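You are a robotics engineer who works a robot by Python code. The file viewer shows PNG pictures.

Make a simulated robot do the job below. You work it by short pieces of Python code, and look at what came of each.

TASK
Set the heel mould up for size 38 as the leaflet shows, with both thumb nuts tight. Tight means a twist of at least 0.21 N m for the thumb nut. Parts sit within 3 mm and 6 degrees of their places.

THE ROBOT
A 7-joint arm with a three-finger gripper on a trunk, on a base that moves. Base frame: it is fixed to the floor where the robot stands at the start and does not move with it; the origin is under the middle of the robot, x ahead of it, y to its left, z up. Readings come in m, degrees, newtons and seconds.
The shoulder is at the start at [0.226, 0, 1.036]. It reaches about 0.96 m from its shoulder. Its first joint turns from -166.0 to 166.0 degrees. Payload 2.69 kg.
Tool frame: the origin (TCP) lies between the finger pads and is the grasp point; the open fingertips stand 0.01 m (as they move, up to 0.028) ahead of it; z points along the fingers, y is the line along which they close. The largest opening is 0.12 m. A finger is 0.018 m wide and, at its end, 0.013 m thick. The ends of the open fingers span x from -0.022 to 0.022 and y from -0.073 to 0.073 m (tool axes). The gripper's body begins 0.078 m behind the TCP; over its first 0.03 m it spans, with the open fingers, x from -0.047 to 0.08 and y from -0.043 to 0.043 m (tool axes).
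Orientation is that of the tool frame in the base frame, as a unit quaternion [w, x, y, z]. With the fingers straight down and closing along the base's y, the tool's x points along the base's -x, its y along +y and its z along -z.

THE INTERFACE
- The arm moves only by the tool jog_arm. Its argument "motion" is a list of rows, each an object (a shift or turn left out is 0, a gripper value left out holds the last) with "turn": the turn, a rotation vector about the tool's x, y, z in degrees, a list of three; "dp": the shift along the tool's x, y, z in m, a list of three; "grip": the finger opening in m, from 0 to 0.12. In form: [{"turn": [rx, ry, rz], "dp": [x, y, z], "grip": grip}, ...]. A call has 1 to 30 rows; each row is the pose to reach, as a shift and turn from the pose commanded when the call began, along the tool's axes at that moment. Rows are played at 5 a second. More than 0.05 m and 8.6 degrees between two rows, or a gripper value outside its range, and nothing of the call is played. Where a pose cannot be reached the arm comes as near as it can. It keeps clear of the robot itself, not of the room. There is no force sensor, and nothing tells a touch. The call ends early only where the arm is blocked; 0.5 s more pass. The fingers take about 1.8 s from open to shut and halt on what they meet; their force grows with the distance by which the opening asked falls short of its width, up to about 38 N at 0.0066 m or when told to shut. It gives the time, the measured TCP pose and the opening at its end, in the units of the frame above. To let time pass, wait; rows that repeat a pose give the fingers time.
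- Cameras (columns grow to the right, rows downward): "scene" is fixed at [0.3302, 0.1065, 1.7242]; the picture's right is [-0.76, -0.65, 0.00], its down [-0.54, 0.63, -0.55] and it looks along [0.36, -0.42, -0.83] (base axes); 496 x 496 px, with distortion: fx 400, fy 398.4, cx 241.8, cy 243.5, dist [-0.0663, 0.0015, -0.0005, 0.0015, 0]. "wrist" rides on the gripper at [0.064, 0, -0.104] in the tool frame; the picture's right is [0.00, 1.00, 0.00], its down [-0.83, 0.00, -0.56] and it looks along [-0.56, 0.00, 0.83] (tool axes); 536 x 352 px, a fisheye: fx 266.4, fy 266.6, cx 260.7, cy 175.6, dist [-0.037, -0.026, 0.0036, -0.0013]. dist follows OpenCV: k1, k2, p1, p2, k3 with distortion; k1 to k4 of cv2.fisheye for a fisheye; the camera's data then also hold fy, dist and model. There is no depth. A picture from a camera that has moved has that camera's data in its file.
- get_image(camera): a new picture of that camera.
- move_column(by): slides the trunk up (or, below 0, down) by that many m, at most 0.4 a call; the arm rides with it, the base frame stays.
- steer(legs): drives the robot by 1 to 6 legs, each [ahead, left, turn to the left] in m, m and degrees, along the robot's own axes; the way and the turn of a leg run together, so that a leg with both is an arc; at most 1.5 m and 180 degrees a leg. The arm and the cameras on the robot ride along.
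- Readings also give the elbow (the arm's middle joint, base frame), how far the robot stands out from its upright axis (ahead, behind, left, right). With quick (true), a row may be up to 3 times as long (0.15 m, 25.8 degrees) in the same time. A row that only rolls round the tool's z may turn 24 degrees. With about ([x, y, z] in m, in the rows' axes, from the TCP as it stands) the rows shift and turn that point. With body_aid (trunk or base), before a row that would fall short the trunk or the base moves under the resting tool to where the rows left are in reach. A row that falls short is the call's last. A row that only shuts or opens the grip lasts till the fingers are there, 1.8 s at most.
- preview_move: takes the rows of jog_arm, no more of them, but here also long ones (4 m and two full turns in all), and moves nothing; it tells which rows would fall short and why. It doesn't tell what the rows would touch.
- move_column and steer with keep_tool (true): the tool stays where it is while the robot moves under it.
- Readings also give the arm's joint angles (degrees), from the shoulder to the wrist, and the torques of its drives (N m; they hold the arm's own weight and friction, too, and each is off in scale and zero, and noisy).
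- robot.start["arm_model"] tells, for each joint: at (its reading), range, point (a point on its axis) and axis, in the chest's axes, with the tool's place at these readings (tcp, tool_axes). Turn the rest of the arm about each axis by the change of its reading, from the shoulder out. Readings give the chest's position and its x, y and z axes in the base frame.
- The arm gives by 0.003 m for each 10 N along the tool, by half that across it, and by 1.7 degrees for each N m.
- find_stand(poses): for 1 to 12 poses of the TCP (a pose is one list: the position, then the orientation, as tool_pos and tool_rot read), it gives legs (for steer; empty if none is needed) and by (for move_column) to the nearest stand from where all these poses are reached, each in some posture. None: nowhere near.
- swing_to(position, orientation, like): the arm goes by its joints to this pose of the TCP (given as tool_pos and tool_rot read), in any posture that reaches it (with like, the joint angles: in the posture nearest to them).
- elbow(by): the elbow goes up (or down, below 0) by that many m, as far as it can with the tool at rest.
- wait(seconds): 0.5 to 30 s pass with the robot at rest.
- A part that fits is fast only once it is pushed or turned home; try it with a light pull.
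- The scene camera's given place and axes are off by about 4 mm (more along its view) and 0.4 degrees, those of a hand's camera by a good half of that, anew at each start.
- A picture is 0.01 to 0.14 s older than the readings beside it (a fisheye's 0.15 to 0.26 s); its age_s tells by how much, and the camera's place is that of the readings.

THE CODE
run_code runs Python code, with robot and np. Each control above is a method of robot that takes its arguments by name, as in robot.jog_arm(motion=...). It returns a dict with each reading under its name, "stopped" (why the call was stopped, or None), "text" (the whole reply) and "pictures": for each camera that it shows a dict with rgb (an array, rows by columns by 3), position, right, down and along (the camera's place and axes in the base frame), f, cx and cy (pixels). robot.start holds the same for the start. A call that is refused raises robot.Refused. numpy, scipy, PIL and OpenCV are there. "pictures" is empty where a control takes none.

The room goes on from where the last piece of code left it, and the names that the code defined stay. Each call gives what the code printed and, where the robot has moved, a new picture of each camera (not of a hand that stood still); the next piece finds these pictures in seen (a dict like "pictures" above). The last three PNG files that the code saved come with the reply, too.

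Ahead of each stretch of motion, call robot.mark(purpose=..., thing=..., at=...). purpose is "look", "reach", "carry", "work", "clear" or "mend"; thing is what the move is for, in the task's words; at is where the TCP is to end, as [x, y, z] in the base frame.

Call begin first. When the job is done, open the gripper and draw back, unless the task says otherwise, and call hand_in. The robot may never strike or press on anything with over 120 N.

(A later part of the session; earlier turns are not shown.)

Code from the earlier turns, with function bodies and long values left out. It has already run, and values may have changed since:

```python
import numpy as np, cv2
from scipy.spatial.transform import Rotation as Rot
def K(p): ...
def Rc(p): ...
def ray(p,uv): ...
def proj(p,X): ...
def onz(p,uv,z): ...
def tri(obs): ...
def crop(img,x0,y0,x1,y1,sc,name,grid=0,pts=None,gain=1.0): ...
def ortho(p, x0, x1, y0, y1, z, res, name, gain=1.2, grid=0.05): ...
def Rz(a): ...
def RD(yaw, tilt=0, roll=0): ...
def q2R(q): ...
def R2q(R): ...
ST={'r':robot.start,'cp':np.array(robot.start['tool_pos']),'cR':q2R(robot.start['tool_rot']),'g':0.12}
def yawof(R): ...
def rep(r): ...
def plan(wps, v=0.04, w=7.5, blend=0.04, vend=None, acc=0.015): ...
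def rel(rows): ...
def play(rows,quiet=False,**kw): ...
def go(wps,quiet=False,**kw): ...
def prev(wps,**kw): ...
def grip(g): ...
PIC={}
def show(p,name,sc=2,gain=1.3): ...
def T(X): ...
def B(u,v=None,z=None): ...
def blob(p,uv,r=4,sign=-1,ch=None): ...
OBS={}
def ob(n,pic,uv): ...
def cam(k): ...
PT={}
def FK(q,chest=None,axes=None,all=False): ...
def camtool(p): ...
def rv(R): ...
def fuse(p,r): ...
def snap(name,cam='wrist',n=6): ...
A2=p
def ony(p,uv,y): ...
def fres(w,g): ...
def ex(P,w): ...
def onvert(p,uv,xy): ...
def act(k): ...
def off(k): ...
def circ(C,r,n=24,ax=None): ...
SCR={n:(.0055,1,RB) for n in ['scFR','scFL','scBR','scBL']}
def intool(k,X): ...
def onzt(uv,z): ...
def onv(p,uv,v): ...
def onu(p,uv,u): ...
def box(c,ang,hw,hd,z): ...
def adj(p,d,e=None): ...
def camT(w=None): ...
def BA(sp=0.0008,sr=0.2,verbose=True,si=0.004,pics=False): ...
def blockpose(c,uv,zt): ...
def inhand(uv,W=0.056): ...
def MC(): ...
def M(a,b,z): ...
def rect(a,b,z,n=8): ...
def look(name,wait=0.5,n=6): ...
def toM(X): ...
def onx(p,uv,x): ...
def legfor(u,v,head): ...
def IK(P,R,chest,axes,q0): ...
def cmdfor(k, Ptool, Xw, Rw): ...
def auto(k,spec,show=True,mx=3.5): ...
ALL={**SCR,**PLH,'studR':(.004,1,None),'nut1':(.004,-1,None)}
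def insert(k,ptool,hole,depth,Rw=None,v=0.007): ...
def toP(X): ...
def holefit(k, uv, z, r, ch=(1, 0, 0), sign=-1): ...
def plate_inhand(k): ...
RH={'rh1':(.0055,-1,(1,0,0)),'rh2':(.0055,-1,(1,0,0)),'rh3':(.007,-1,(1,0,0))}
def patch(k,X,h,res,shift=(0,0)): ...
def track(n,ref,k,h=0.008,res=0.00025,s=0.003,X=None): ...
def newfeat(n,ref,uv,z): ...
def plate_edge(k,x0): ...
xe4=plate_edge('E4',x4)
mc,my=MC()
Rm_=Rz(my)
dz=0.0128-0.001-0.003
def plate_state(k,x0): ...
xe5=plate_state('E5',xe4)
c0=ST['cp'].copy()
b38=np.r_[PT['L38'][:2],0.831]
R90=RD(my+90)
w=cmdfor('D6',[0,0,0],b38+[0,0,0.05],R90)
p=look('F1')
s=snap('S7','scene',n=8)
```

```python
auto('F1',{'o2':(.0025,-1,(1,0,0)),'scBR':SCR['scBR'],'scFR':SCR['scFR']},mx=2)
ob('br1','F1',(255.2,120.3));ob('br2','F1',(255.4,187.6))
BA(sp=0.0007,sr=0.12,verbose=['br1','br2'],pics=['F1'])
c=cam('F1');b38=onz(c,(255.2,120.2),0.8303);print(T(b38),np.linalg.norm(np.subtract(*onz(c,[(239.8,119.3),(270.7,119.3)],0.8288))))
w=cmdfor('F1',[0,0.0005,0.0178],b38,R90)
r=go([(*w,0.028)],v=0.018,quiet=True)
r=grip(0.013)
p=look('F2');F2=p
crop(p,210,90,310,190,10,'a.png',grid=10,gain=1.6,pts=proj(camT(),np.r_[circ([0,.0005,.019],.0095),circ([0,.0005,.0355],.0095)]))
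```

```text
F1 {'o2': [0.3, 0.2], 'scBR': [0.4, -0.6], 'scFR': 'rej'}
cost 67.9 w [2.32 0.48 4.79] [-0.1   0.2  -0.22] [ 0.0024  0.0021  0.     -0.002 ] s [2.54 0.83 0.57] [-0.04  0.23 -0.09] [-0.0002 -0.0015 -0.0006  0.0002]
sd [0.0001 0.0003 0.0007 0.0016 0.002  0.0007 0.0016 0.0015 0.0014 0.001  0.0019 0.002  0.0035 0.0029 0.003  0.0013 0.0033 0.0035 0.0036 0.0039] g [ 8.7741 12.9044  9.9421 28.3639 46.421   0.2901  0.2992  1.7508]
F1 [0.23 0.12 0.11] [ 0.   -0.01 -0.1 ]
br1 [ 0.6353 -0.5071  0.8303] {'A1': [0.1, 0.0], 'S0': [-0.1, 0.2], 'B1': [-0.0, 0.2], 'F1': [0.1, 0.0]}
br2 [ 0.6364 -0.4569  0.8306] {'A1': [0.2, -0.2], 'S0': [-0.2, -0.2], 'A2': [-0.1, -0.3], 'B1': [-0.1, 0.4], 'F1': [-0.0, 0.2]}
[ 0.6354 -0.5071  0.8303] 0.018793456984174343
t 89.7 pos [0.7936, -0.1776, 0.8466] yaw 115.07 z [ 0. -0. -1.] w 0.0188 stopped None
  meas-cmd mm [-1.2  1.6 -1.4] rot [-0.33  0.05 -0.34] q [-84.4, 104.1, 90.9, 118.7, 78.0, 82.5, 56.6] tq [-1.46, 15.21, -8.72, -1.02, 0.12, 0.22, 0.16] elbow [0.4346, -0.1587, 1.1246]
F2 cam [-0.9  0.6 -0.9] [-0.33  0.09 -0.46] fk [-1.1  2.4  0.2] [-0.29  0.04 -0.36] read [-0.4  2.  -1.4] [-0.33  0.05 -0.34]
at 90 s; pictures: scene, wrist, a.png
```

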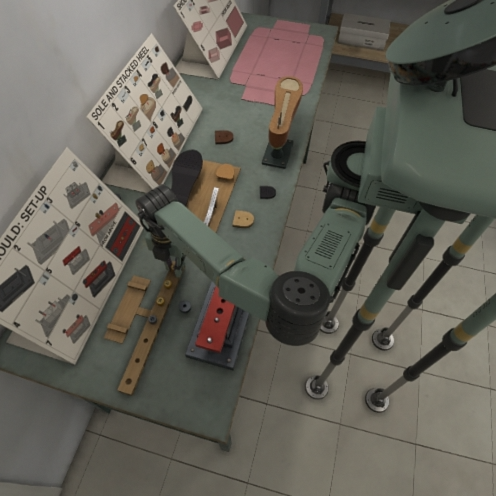

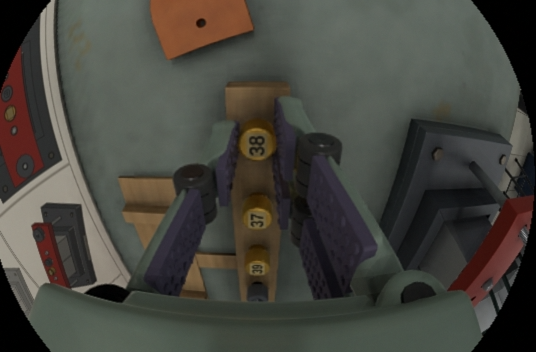

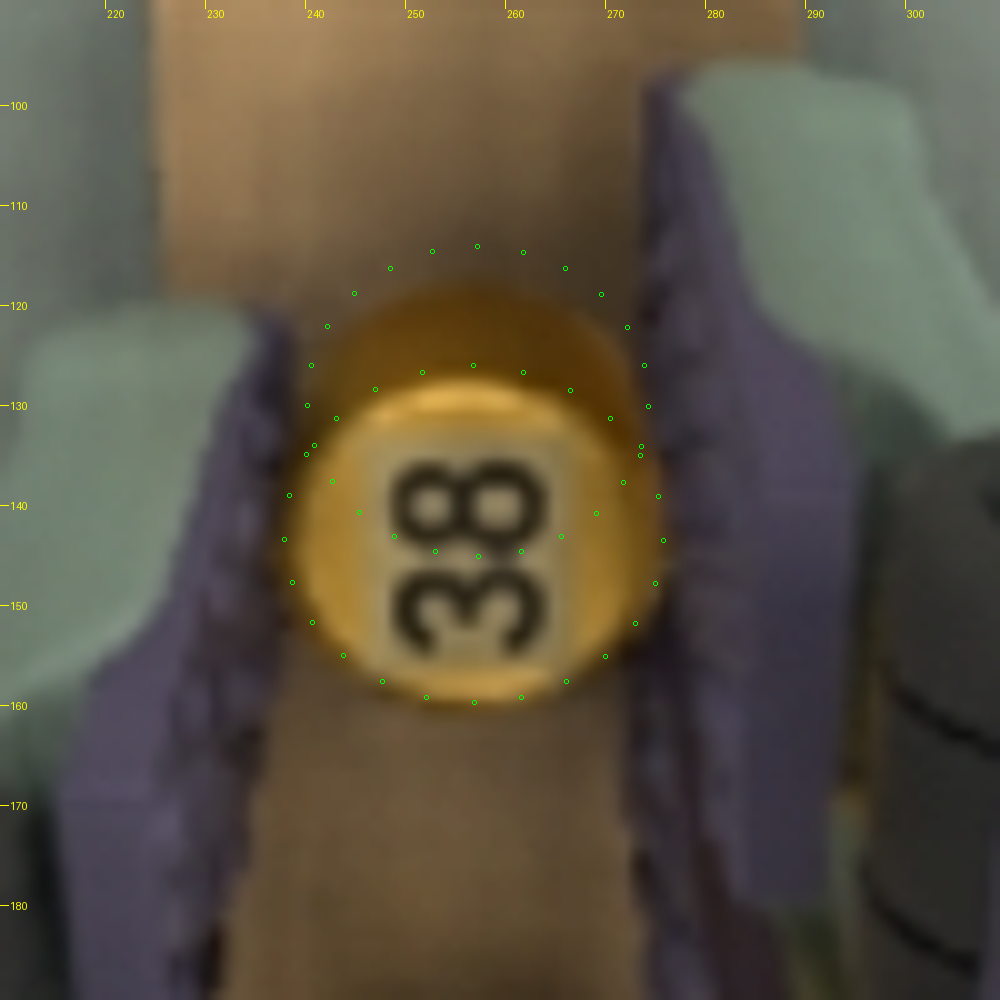

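```python
hB=M(0,0.013,0.8941)
robot.mark(purpose='carry',thing='size plug 38',at=(hB+[0,0,0.03]).tolist())
w=cmdfor('E3',[0,0.0005,0.0455],hB+[0,0,0.012],R90)
r=go([(ST['cp']+[0,0,0.025],ST['cR'],None,0.02),(np.r_[ST['cp'][:2],0.98],ST['cR'],None),(np.r_[w[0][:2],0.98],w[1],None),(*w,None,0.015)],blend=0.03)
p=look('F3');F3=p
for n in ['L37','L39']: track(n,'D6','F3',h=0.006)
auto('F3',{'nut1':ALL['nut1'],'rh1':RH['rh1'],'rh2':RH['rh2'],'scBR':SCR['scBR'],'scFR':SCR['scFR']},mx=2)
crop(p,0,0,536,352,2.4,'a.png',grid=20,gain=1.4,pts=[OBS[n]['F3'] for n in OBS if 'F3' in OBS[n]])
crop(p,210,30,310,170,8,'b.png',grid=10,gain=1.6,pts=np.r_[proj(camT(),np.r_[circ([0,.0005,.019],.0098),circ([0,.0005,.0455],.007)]),proj(cam('F3'),circ(hB,.0075))])
```

```text
t 93.0 pos [0.6008, -0.1418, 0.9521] yaw 115.07 z [ 0. -0. -1.] w 0.0188 stopped None
  meas-cmd mm [-2.3  1.5  1.6] rot [-0.42  0.1  -0.14] q [-116.2, 101.4, 70.6, 124.5, 69.5, 99.0, 78.1] tq [-1.12, 13.88, -7.78, -2.72, 0.18, 0.22, 0.23] elbow [0.2638, -0.2556, 1.1177]
F3 cam [-1.5 -0.1  0.9] [-0.44  0.27 -0.37] fk [-1.   0.8  2.6] [-0.4   0.13 -0.06] read [-1.2  2.2  1.6] [-0.42  0.1  -0.14]
L37 F3 ncc 0.96 [0.06 0.46] | L39 F3 ncc 0.93 [-0.04  0.45] | F3 {'nut1': [-0.0, 0.5], 'rh1': [0.2, 0.3], 'rh2': [0.2, 0.3]}
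at 94 s; pictures: scene, wrist, a.png, b.png
```

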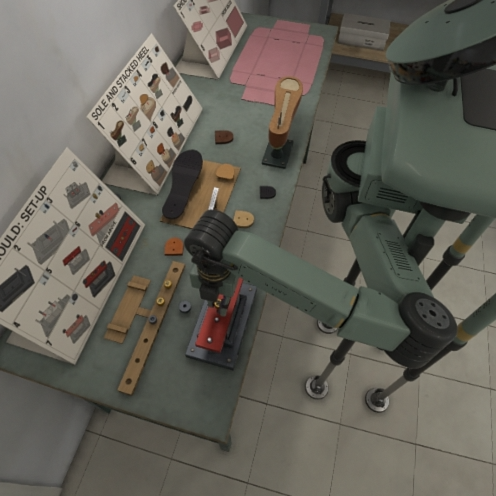

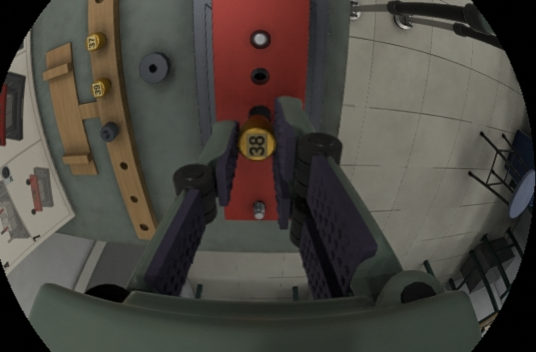

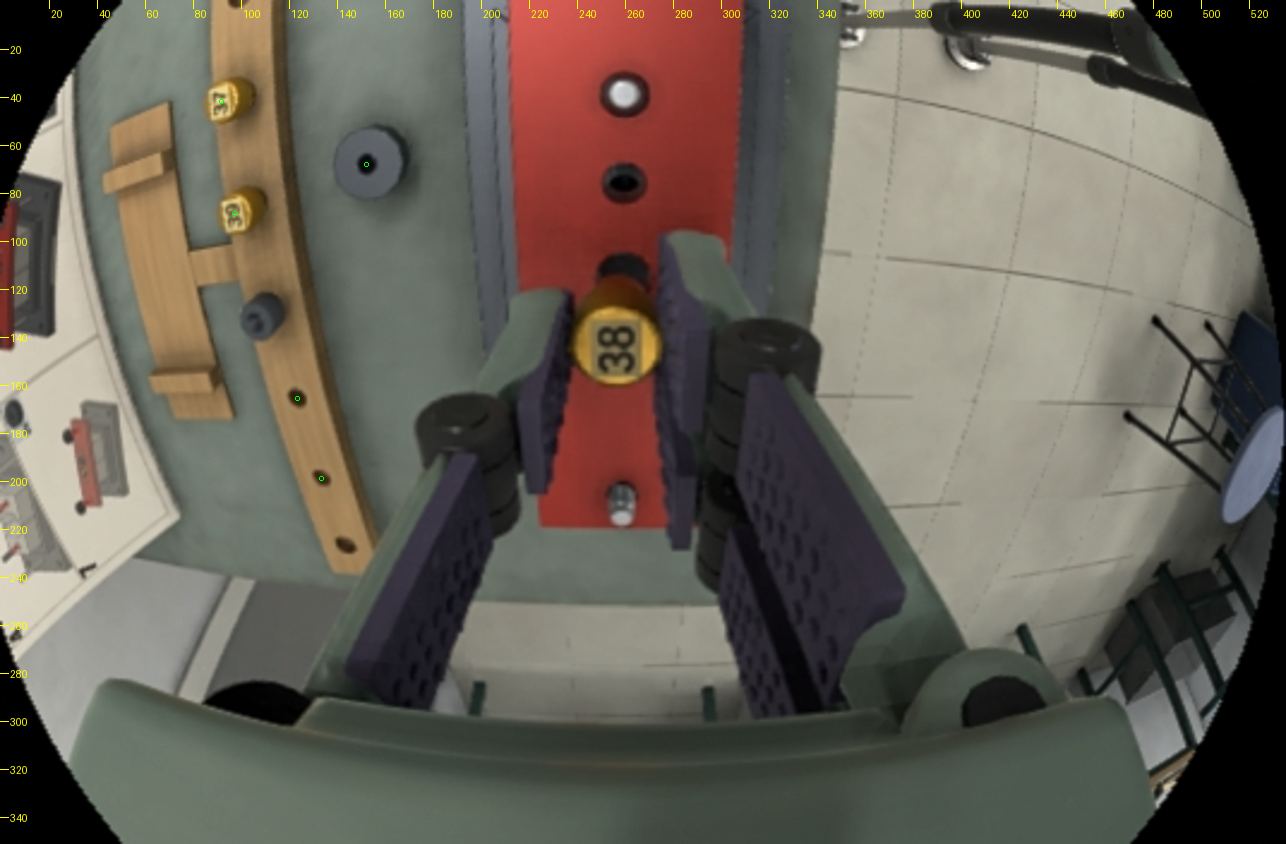

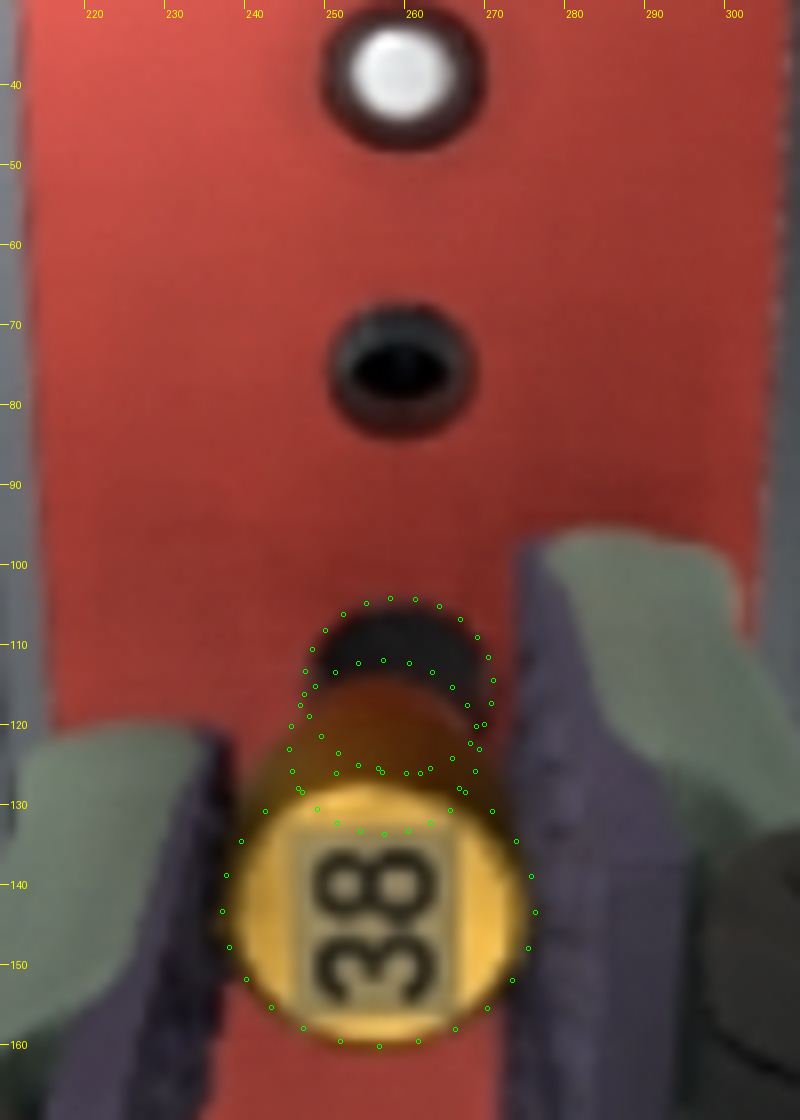

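```python
BA(sp=0.0007,sr=0.12,verbose=False,pics=['F3'])
REDC=(1,-.5,-.5)
Cs,rs,e=holefit('F3',(259.7,75.8),0.8941,.0055,REDC);print(toM(Cs)*1000,rs*2000,e)
Cd,rd,e=holefit('F3',(259.7,39),0.8941,.00575,REDC);print(toM(Cd)*1000,rd*2000,e,np.linalg.norm(Cs-Cd))
print(toM(onz(cam('F3'),[(211,1),(308.3,1),(223.7,218.7)],0.8941))*1000)
hB=Cs+Rz(my)@[0,0.026,0];print('hole in tool',intool('F3',hB)*1000,'top',onz(camT(),(256.5,144.3),.0178)*1000)
r=insert('F3',[-0.0004,0.0004,0.030],hB+Rz(my)@[0,-0.0005,0.0155],0.0155+0.0003,v=0.005)
p=look('F4');F4=p
crop(p,210,30,310,170,8,'b.png',grid=10,gain=1.6,pts=np.r_[proj(camT(),np.r_[circ([0,.0005,.019],.0098)])])
```

```text
cost 68.2 w [2.33 0.49 4.78] [-0.1   0.2  -0.22] [ 0.0024  0.0021  0.0001 -0.0019] s [2.52 0.83 0.56] [-0.04  0.23 -0.09] [-0.0002 -0.0015 -0.0006  0.0002]
sd [0.0001 0.0003 0.0007 0.0016 0.002  0.0007 0.0016 0.0015 0.0014 0.001  0.0019 0.002  0.0035 0.0029 0.003  0.0013 0.0033 0.0035 0.0036 0.0039] g [ 8.7747 12.905   9.9425 28.3661 46.4274  0.2957  0.3021  1.7497]
F3 [-0.05 -0.35  0.02] [-0.   -0.01 -0.04]
[ -0.0744 -13.164  894.1   ] 10.832625419158946 0.10900774770917317
[ -0.157  -36.2345 894.1   ] 11.796291022322823 0.0896349207872961 0.02307062111707321
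[[ 28.0423 -61.5236 894.1   ]
 [-27.531  -61.7527 894.1   ]
 [ 28.7986 101.0184 894.1   ]]
hole in tool [-0.1116  1.5475 58.1133] top [ 0.1464  0.3313 17.8   ]
t 95.5 pos [0.6004, -0.1441, 0.9236] yaw 115.07 z [ 0. -0. -1.] w 0.0188 stopped None
  meas-cmd mm [-2.   0.4  1.5] rot [-0.42  0.1  -0.14] q [-116.6, 99.3, 73.9, 126.5, 72.9, 97.1, 77.7] tq [-0.07, 13.63, -7.17, -0.93, -0.4, 0.03, 0.08] elbow [0.26, -0.2555, 1.1041]
F4 cam [-1.7  0.3 -0.1] [-0.45  0.09 -0.35] fk [-1.7  1.9  2.8] [-0.43 -0.04 -0.08] read [-1.6  1.2  1.5] [-0.32  0.04 -0.14]
at 96 s; pictures: scene, wrist, b.png
```

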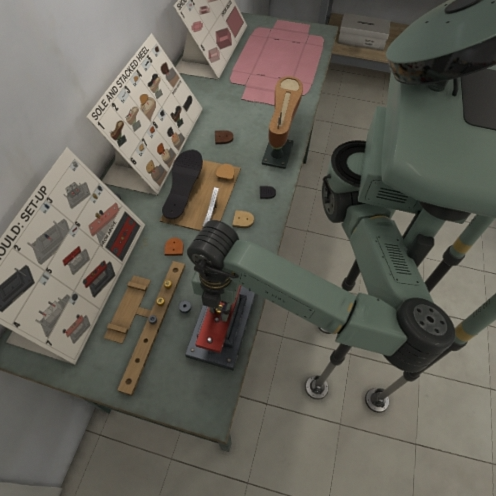

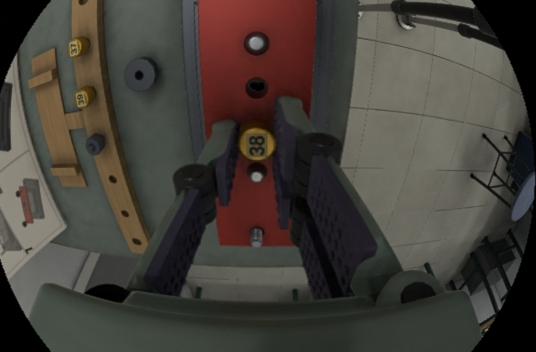

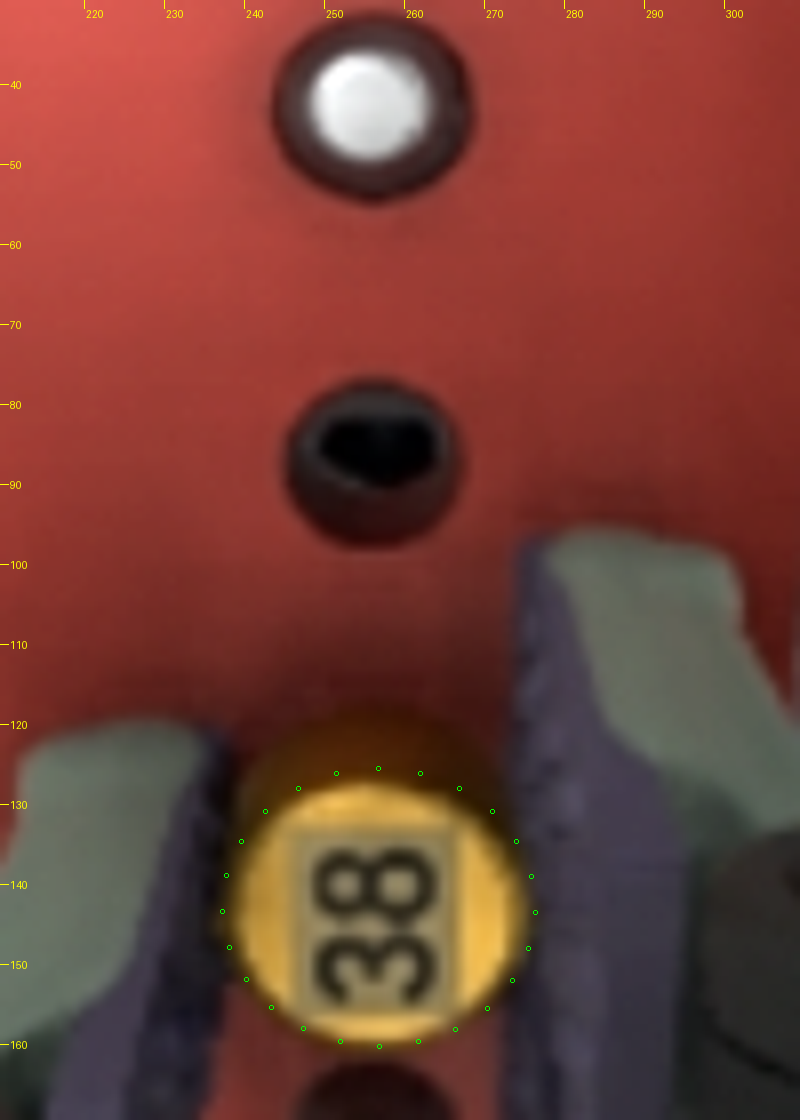

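```python
robot.mark(purpose='clear',thing='size plug 38',at=(ST['cp']+[0,0,0.04]).tolist())
play([(ST['cp'],ST['cR'],0.03)],quiet=True)
sp=np.r_[PT['spr'][:2],0.8298];print(T(PT['spr']))
robot.mark(purpose='reach',thing='sprue bush',at=(sp+[0,0,0.019]).tolist())
R95=RD(my+95)
w=cmdfor('D2',[0,0.0005,0.019],sp,R95)
r=go([(np.r_[ST['cp'][:2],0.968],ST['cR'],0.032),(np.r_[w[0][:2],0.94],w[1],0.034),(w[0]+[0,0,0.03],w[1],0.034),(*w,0.032,0.015)],blend=0.025)
p=look('G1');G1=p
crop(p,210,90,310,190,10,'a.png',grid=10,gain=2,pts=proj(camT(),np.r_[circ([0,.0005,.019],.0098),circ([0,.0005,.031],.0098)]))
```

```text
[ 0.638  -0.3572  0.8299]
t 99.2 pos [0.7321, -0.0421, 0.848] yaw 119.74 z [ 0.0055  0.0015 -1.    ] w 0.032 stopped None
  meas-cmd mm [-1.5  0.9 -0.9] rot [-0.19 -0.13 -0.2 ] q [-91.3, 96.7, 88.6, 102.0, 83.1, 89.7, 74.4] tq [-1.64, 18.33, -9.81, -0.45, 0.09, 0.33, 0.13] elbow [0.3931, -0.1646, 1.0804]
G1 cam [-1.5  1.2 -0.4] [-0.22 -0.   -0.46] fk [-1.8  1.2 -0.3] [-0.26 -0.09 -0.27] read [-1.   1.6 -0.8] [-0.19 -0.13 -0.2 ]
at 100 s; pictures: scene, wrist, a.png
```

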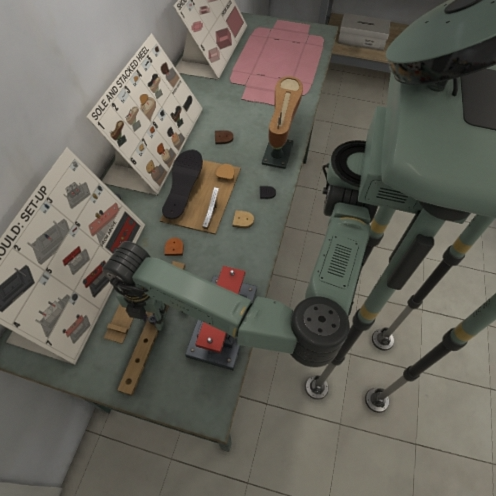

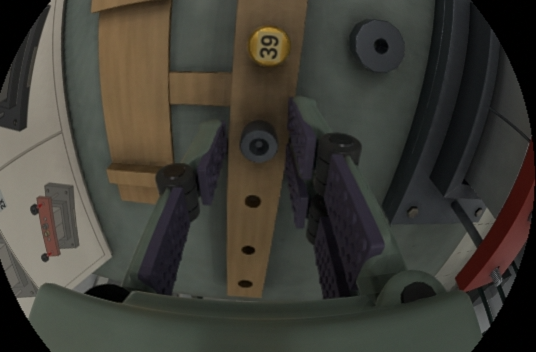

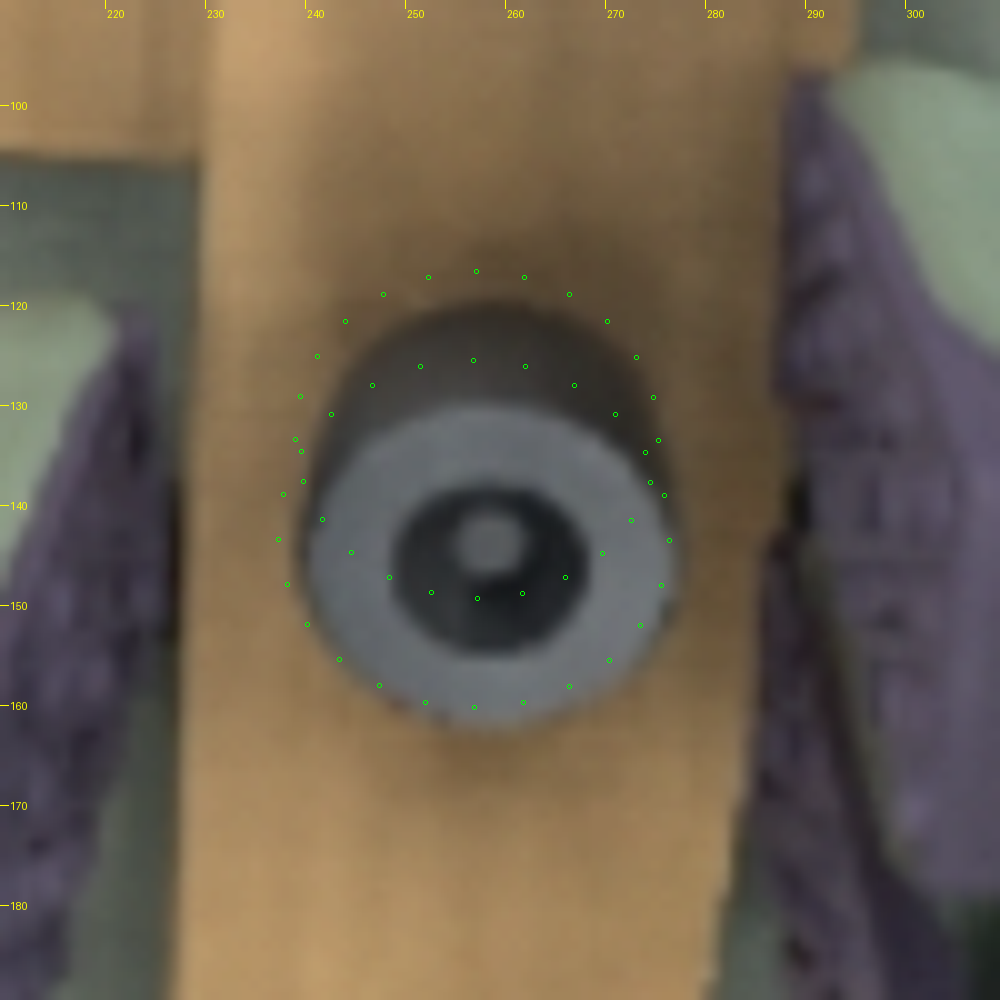

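```python
r=play([(ST['cp']+ST['cR']@[-0.0009,0.0008,0],ST['cR'],0.024)],quiet=True)
r=grip(0.013)
assert 0.017<r['width']<0.0205
hS=Cs.copy()
robot.mark(purpose='carry',thing='sprue bush',at=(hS+[0,0,0.03]).tolist())
w=cmdfor('F3',[0,0.0005,0.0455],hS+[0,0,0.014],R95)
r=go([(ST['cp']+[0,0,0.025],ST['cR'],None,0.02),(np.r_[ST['cp'][:2],0.98],ST['cR'],None),(np.r_[w[0][:2],0.98],w[1],None),(*w,None,0.015)],blend=0.03)
p=look('G2');G2=p
for n in ['L37','L39']: track(n,'D6','G2',h=0.006)
auto('G2',{'nut1':ALL['nut1'],'rh1':RH['rh1'],'studR':ALL['studR'],'scBR':SCR['scBR'],'scFR':SCR['scFR']},mx=2)
BA(sp=0.0007,sr=0.12,verbose=False,pics=['G2'])
crop(p,0,0,536,352,2.4,'a.png',grid=20,gain=1.4,pts=[OBS[n]['G2'] for n in OBS if 'G2' in OBS[n]])
crop(p,210,50,310,190,8,'b.png',grid=10,gain=1.8,pts=np.r_[proj(camT(),np.r_[circ([0,.0005,.018],.0095),circ([0,.0005,.0435],.005)]),proj(cam('G2'),circ(hS,.0055))])
```

```text
t 101.5 pos [0.7303, -0.0418, 0.848] yaw 119.74 z [ 0.0055  0.0015 -1.    ] w 0.0188 stopped None
  meas-cmd mm [-2.2  0.8 -0.9] rot [-0.19 -0.13 -0.2 ] q [-91.5, 96.7, 88.5, 102.1, 83.1, 89.7, 74.5] tq [-0.93, 18.0, -9.88, -0.33, 0.06, 0.26, 0.11] elbow [0.3904, -0.1658, 1.0814]
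t 104.2 pos [0.612, -0.168, 0.9516] yaw 119.74 z [ 0.003   0.0052 -1.    ] w 0.0188 stopped None
  meas-cmd mm [-1.  -0.8 -0.3] rot [-0.11 -0.01  0.05] q [-115.9, 102.0, 69.5, 128.2, 67.9, 97.9, 69.2] tq [-1.8, 13.97, -8.65, -2.03, 0.1, 0.26, 0.2] elbow [0.2667, -0.2573, 1.1221]
G2 cam [-1.1  1.5  1.4] [-0.21  0.03 -0.26] fk [-0.7  0.9  0.8] [-0.14 -0.03  0.03] read [-1.5 -0.  -0.2] [-0.11 -0.01  0.05]
L37 G2 ncc 0.96 [ 0.31 -0.36] | L39 G2 ncc 0.93 [ 0.23 -0.32] | G2 {'nut1': [-0.3, -0.2], 'rh1': [-0.3, -0.1]}
cost 68.4 w [2.32 0.48 4.78] [-0.1   0.2  -0.22] [ 0.0024  0.0021  0.0001 -0.002 ] s [2.52 0.83 0.57] [-0.04  0.23 -0.09] [-0.0002 -0.0015 -0.0006  0.0002]
sd [0.0001 0.0003 0.0007 0.0016 0.002  0.0007 0.0016 0.0015 0.0014 0.001  0.0019 0.002  0.0035 0.0029 0.003  0.0013 0.0033 0.0035 0.0036 0.0039] g [ 8.7744 12.9048  9.9423 28.3647 46.4236  0.2927  0.3006  1.7503]
G2 [-0.17  0.21 -0.09] [0.01 0.02 0.02]
at 105 s; pictures: scene, wrist, a.png, b.png
```

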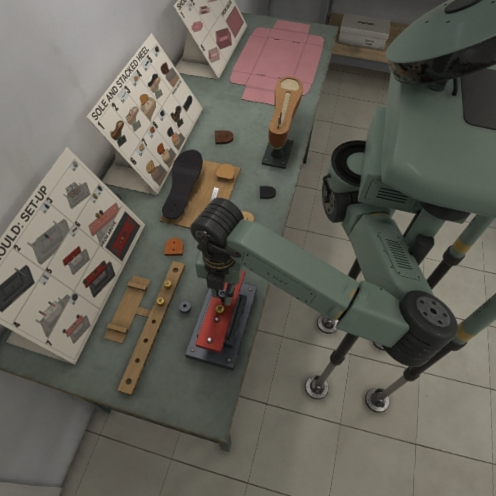

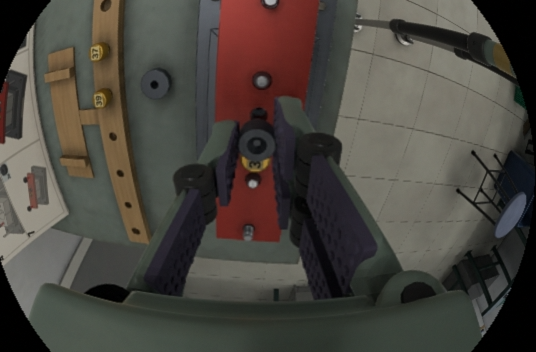

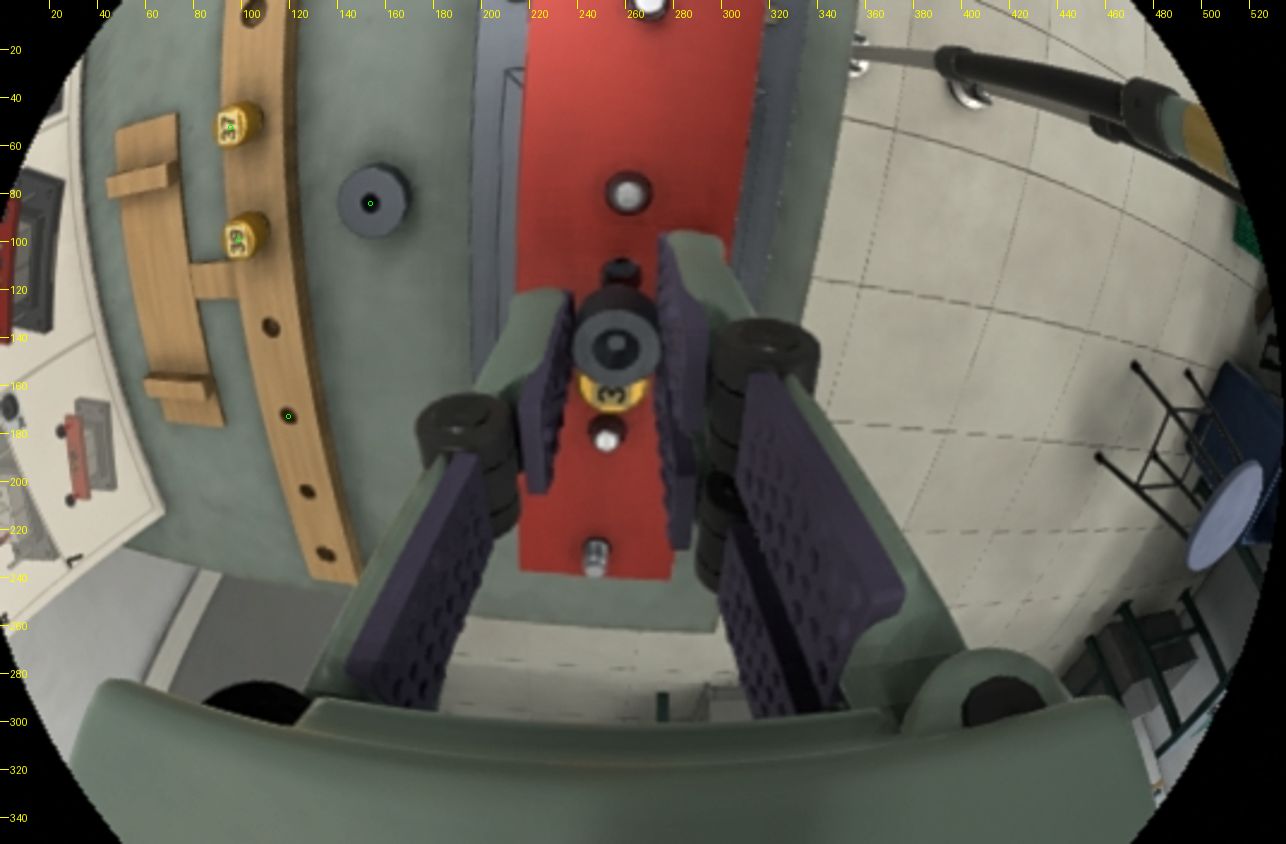

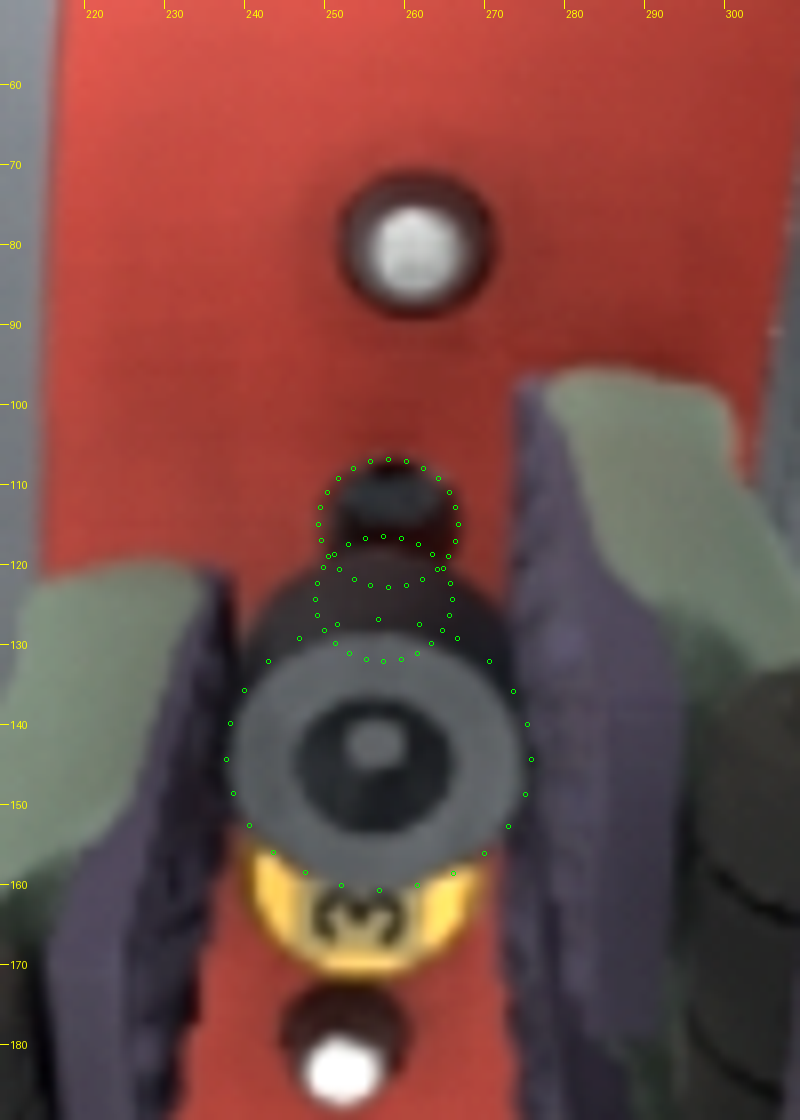

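```python
print(intool('G2',hS)*1000,onz(camT(),(256.3,145),.018)*1000)
r=insert('G2',[-0.0003,0.0003,0.0305],hS+Rz(my)@[0,-0.0003,0.0155],0.0155+0.0003,v=0.005)
p=look('G3');G3=p
crop(p,210,50,310,220,6,'b.png',grid=10,gain=1.8,pts=np.r_[proj(camT(),np.r_[circ([0,.0005,.018],.0095)])])
# nut 1 shape from earlier pictures
for k in ['G1','E1','E2']:
    print(k,proj(cam(k),PT['nut1']))
crop(G1,340,5,420,85,12,'a.png',grid=10,gain=2.2,pts=proj(cam('G1'),np.r_[circ(PT['nut1'],.016),circ(np.r_[PT['nut1'][:2],.7975],.016)]))
crop(A2,10,40,60,95,16,'c.png',grid=10,gain=2.2,pts=proj(cam('A2'),np.r_[circ(PT['nut1'],.016),circ(np.r_[PT['nut1'][:2],.7975],.016)]))
print(T(PT['nut1']),T(PT['nut2']))
```

```text
[ 0.2701  0.6912 58.2391] [-0.3507  0.2274 18.    ]
t 105.9 pos [0.6112, -0.1674, 0.9241] yaw 119.74 z [ 0.003   0.0052 -1.    ] w 0.0188 stopped None
  meas-cmd mm [-2.   0.6  0.3] rot [-0.11 -0.01  0.05] q [-116.1, 100.1, 73.0, 130.2, 71.5, 96.0, 68.6] tq [-1.08, 13.28, -6.98, -1.73, 0.2, 0.08, 0.14] elbow [0.263, -0.2561, 1.1112]
G3 cam [-1.  -0.2  0.9] [-0.15  0.04 -0.2 ] fk [-1.4  1.5  1.1] [-0.19 -0.04 -0.1 ] read [-1.5  1.4  0.3] [-0.11 -0.01  0.05]
G1 [381.4852  46.093 ]
E1 [450.3181  78.6104]
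E2 [472.1909  93.1609]
[ 0.5781 -0.4154  0.8146] [ 0.8923 -0.6951  0.8155]
at 106 s; pictures: scene, wrist, b.png, a.png, c.png
```

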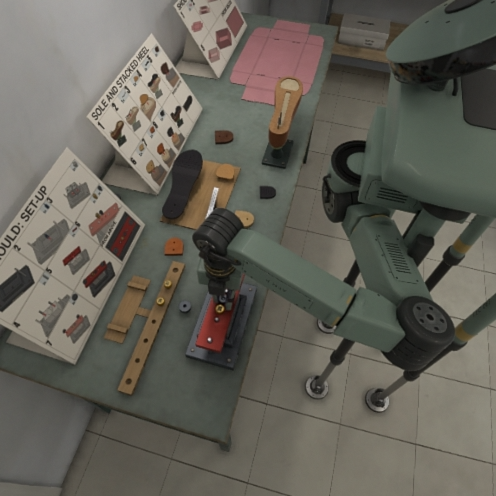

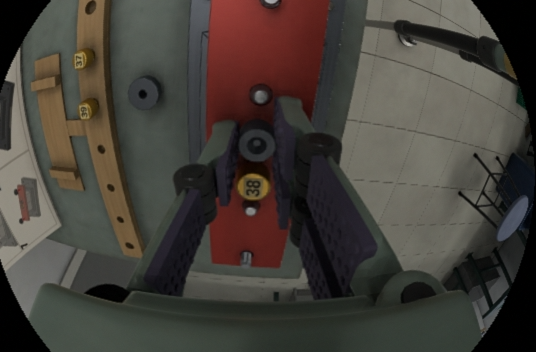

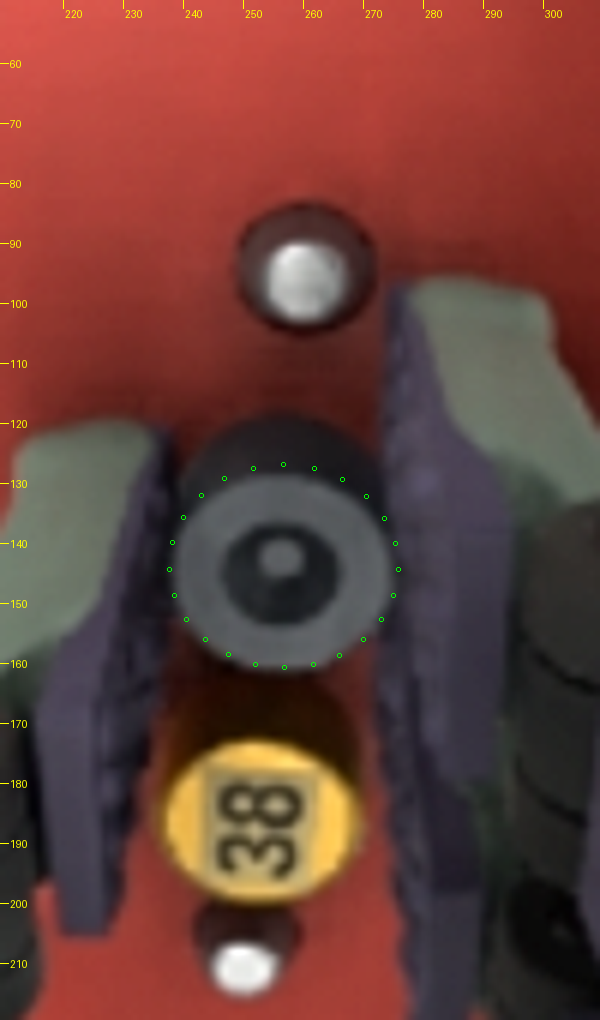

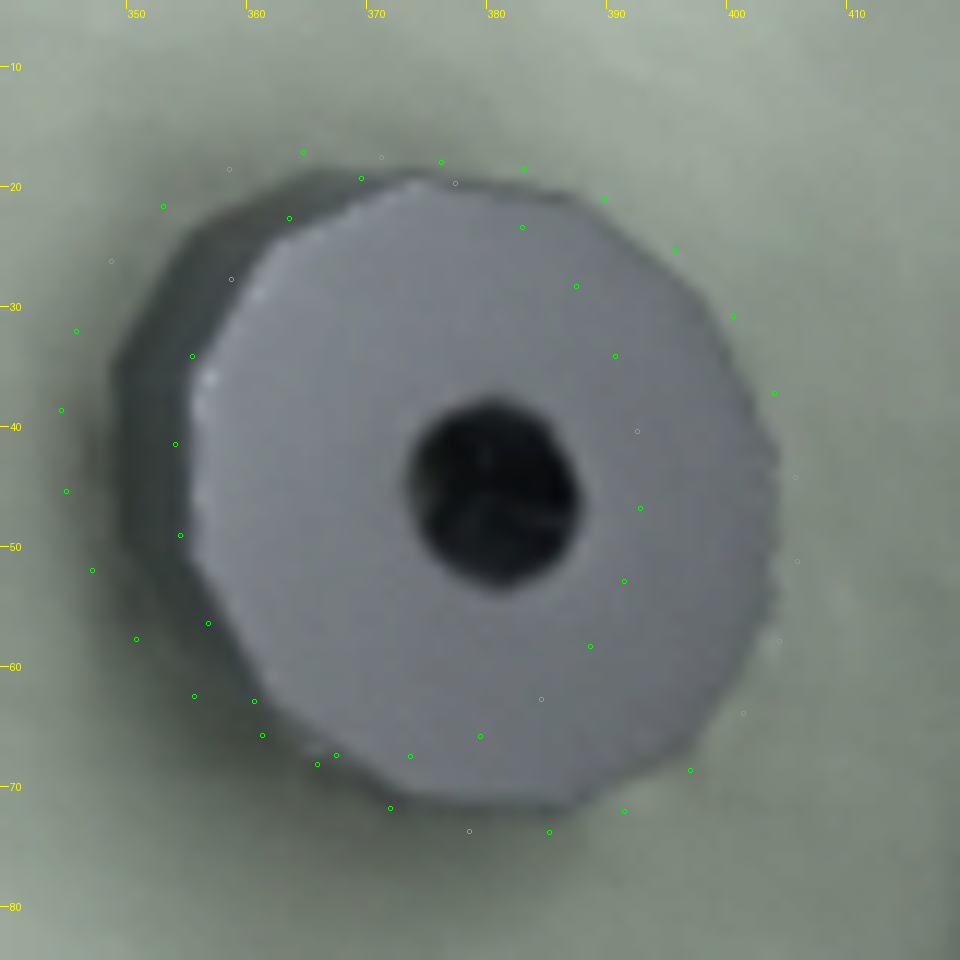

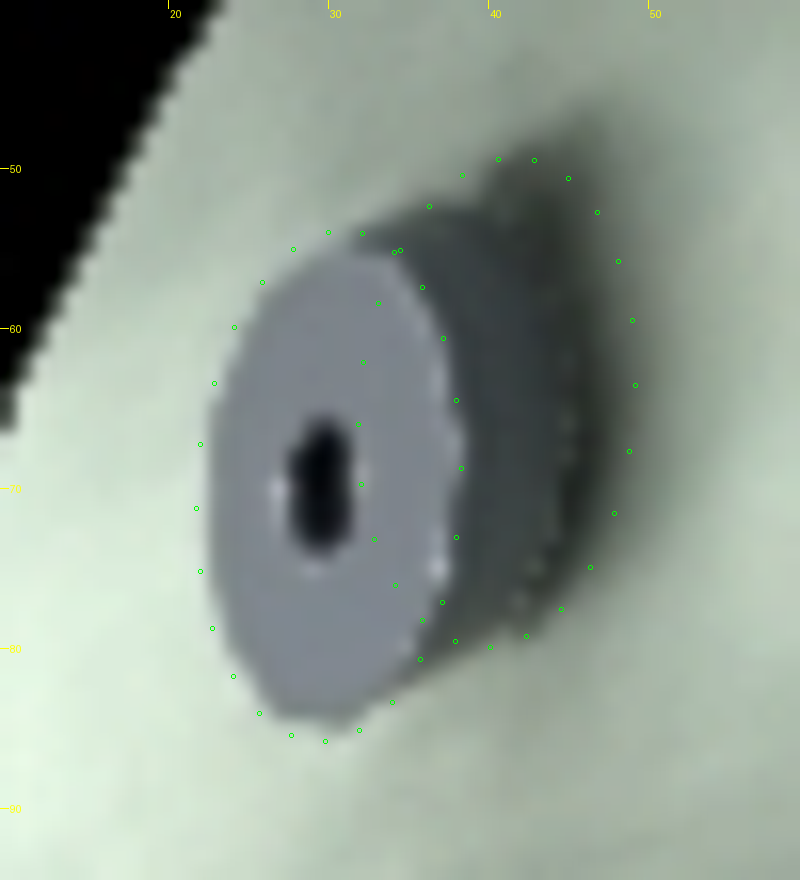

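```python
robot.mark(purpose='clear',thing='sprue bush',at=(ST['cp']+[0,0,0.04]).tolist())
play([(ST['cp'],ST['cR'],0.03)],quiet=True)
n1=PT['nut1'].copy()
robot.mark(purpose='reach',thing='thumb nut',at=(n1+[0,0,0.016]).tolist())
R180=RD(my+180)
o_=off('G2')
wp=[(np.r_[ST['cp'][:2],0.962],RD(my+100),0.036),(np.r_[(n1-o_)[:2],0.95],RD(my+165),0.046),(n1-o_+[0,0,0.05],R180,0.046,0.025)]
r=go(wp,blend=0.025,w=8.3)
p=look('H1');H1=p
crop(p,0,0,536,352,2.4,'a.png',grid=20,gain=1.5,pts=proj(cam('H1'),[PT[n] for n in ['nut1','L37','L39','rh1','rh2','scBL','scBR','studL','studR']]))
crop(p,210,70,310,170,10,'b.png',grid=10,gain=2,pts=proj(cam('H1'),np.r_[circ(n1,.015),circ(n1,.0045)]))
```

```text
t 110.5 pos [0.7002, -0.1213, 0.8648] yaw -155.04 z [-0.0046 -0.0072 -1.    ] w 0.046 stopped None
  meas-cmd mm [-2.9  0.1  0.6] rot [-0.26 -0.41 -0.03] q [-99.3, 105.0, 89.2, 118.5, 76.1, 83.8, -18.5] tq [-1.87, 15.66, -9.02, -1.15, 0.03, 0.21, 0.15] elbow [0.3495, -0.1936, 1.1301]
H1 cam [-1.1  1.4  0.1] [-0.21 -0.26 -0.19] fk [-1.5  0.4 -0.1] [-0.2  -0.34  0.03] read [-2.5  1.3  0.9] [-0.29 -0.3  -0.03]
at 111 s; pictures: scene, wrist, a.png, b.png
```

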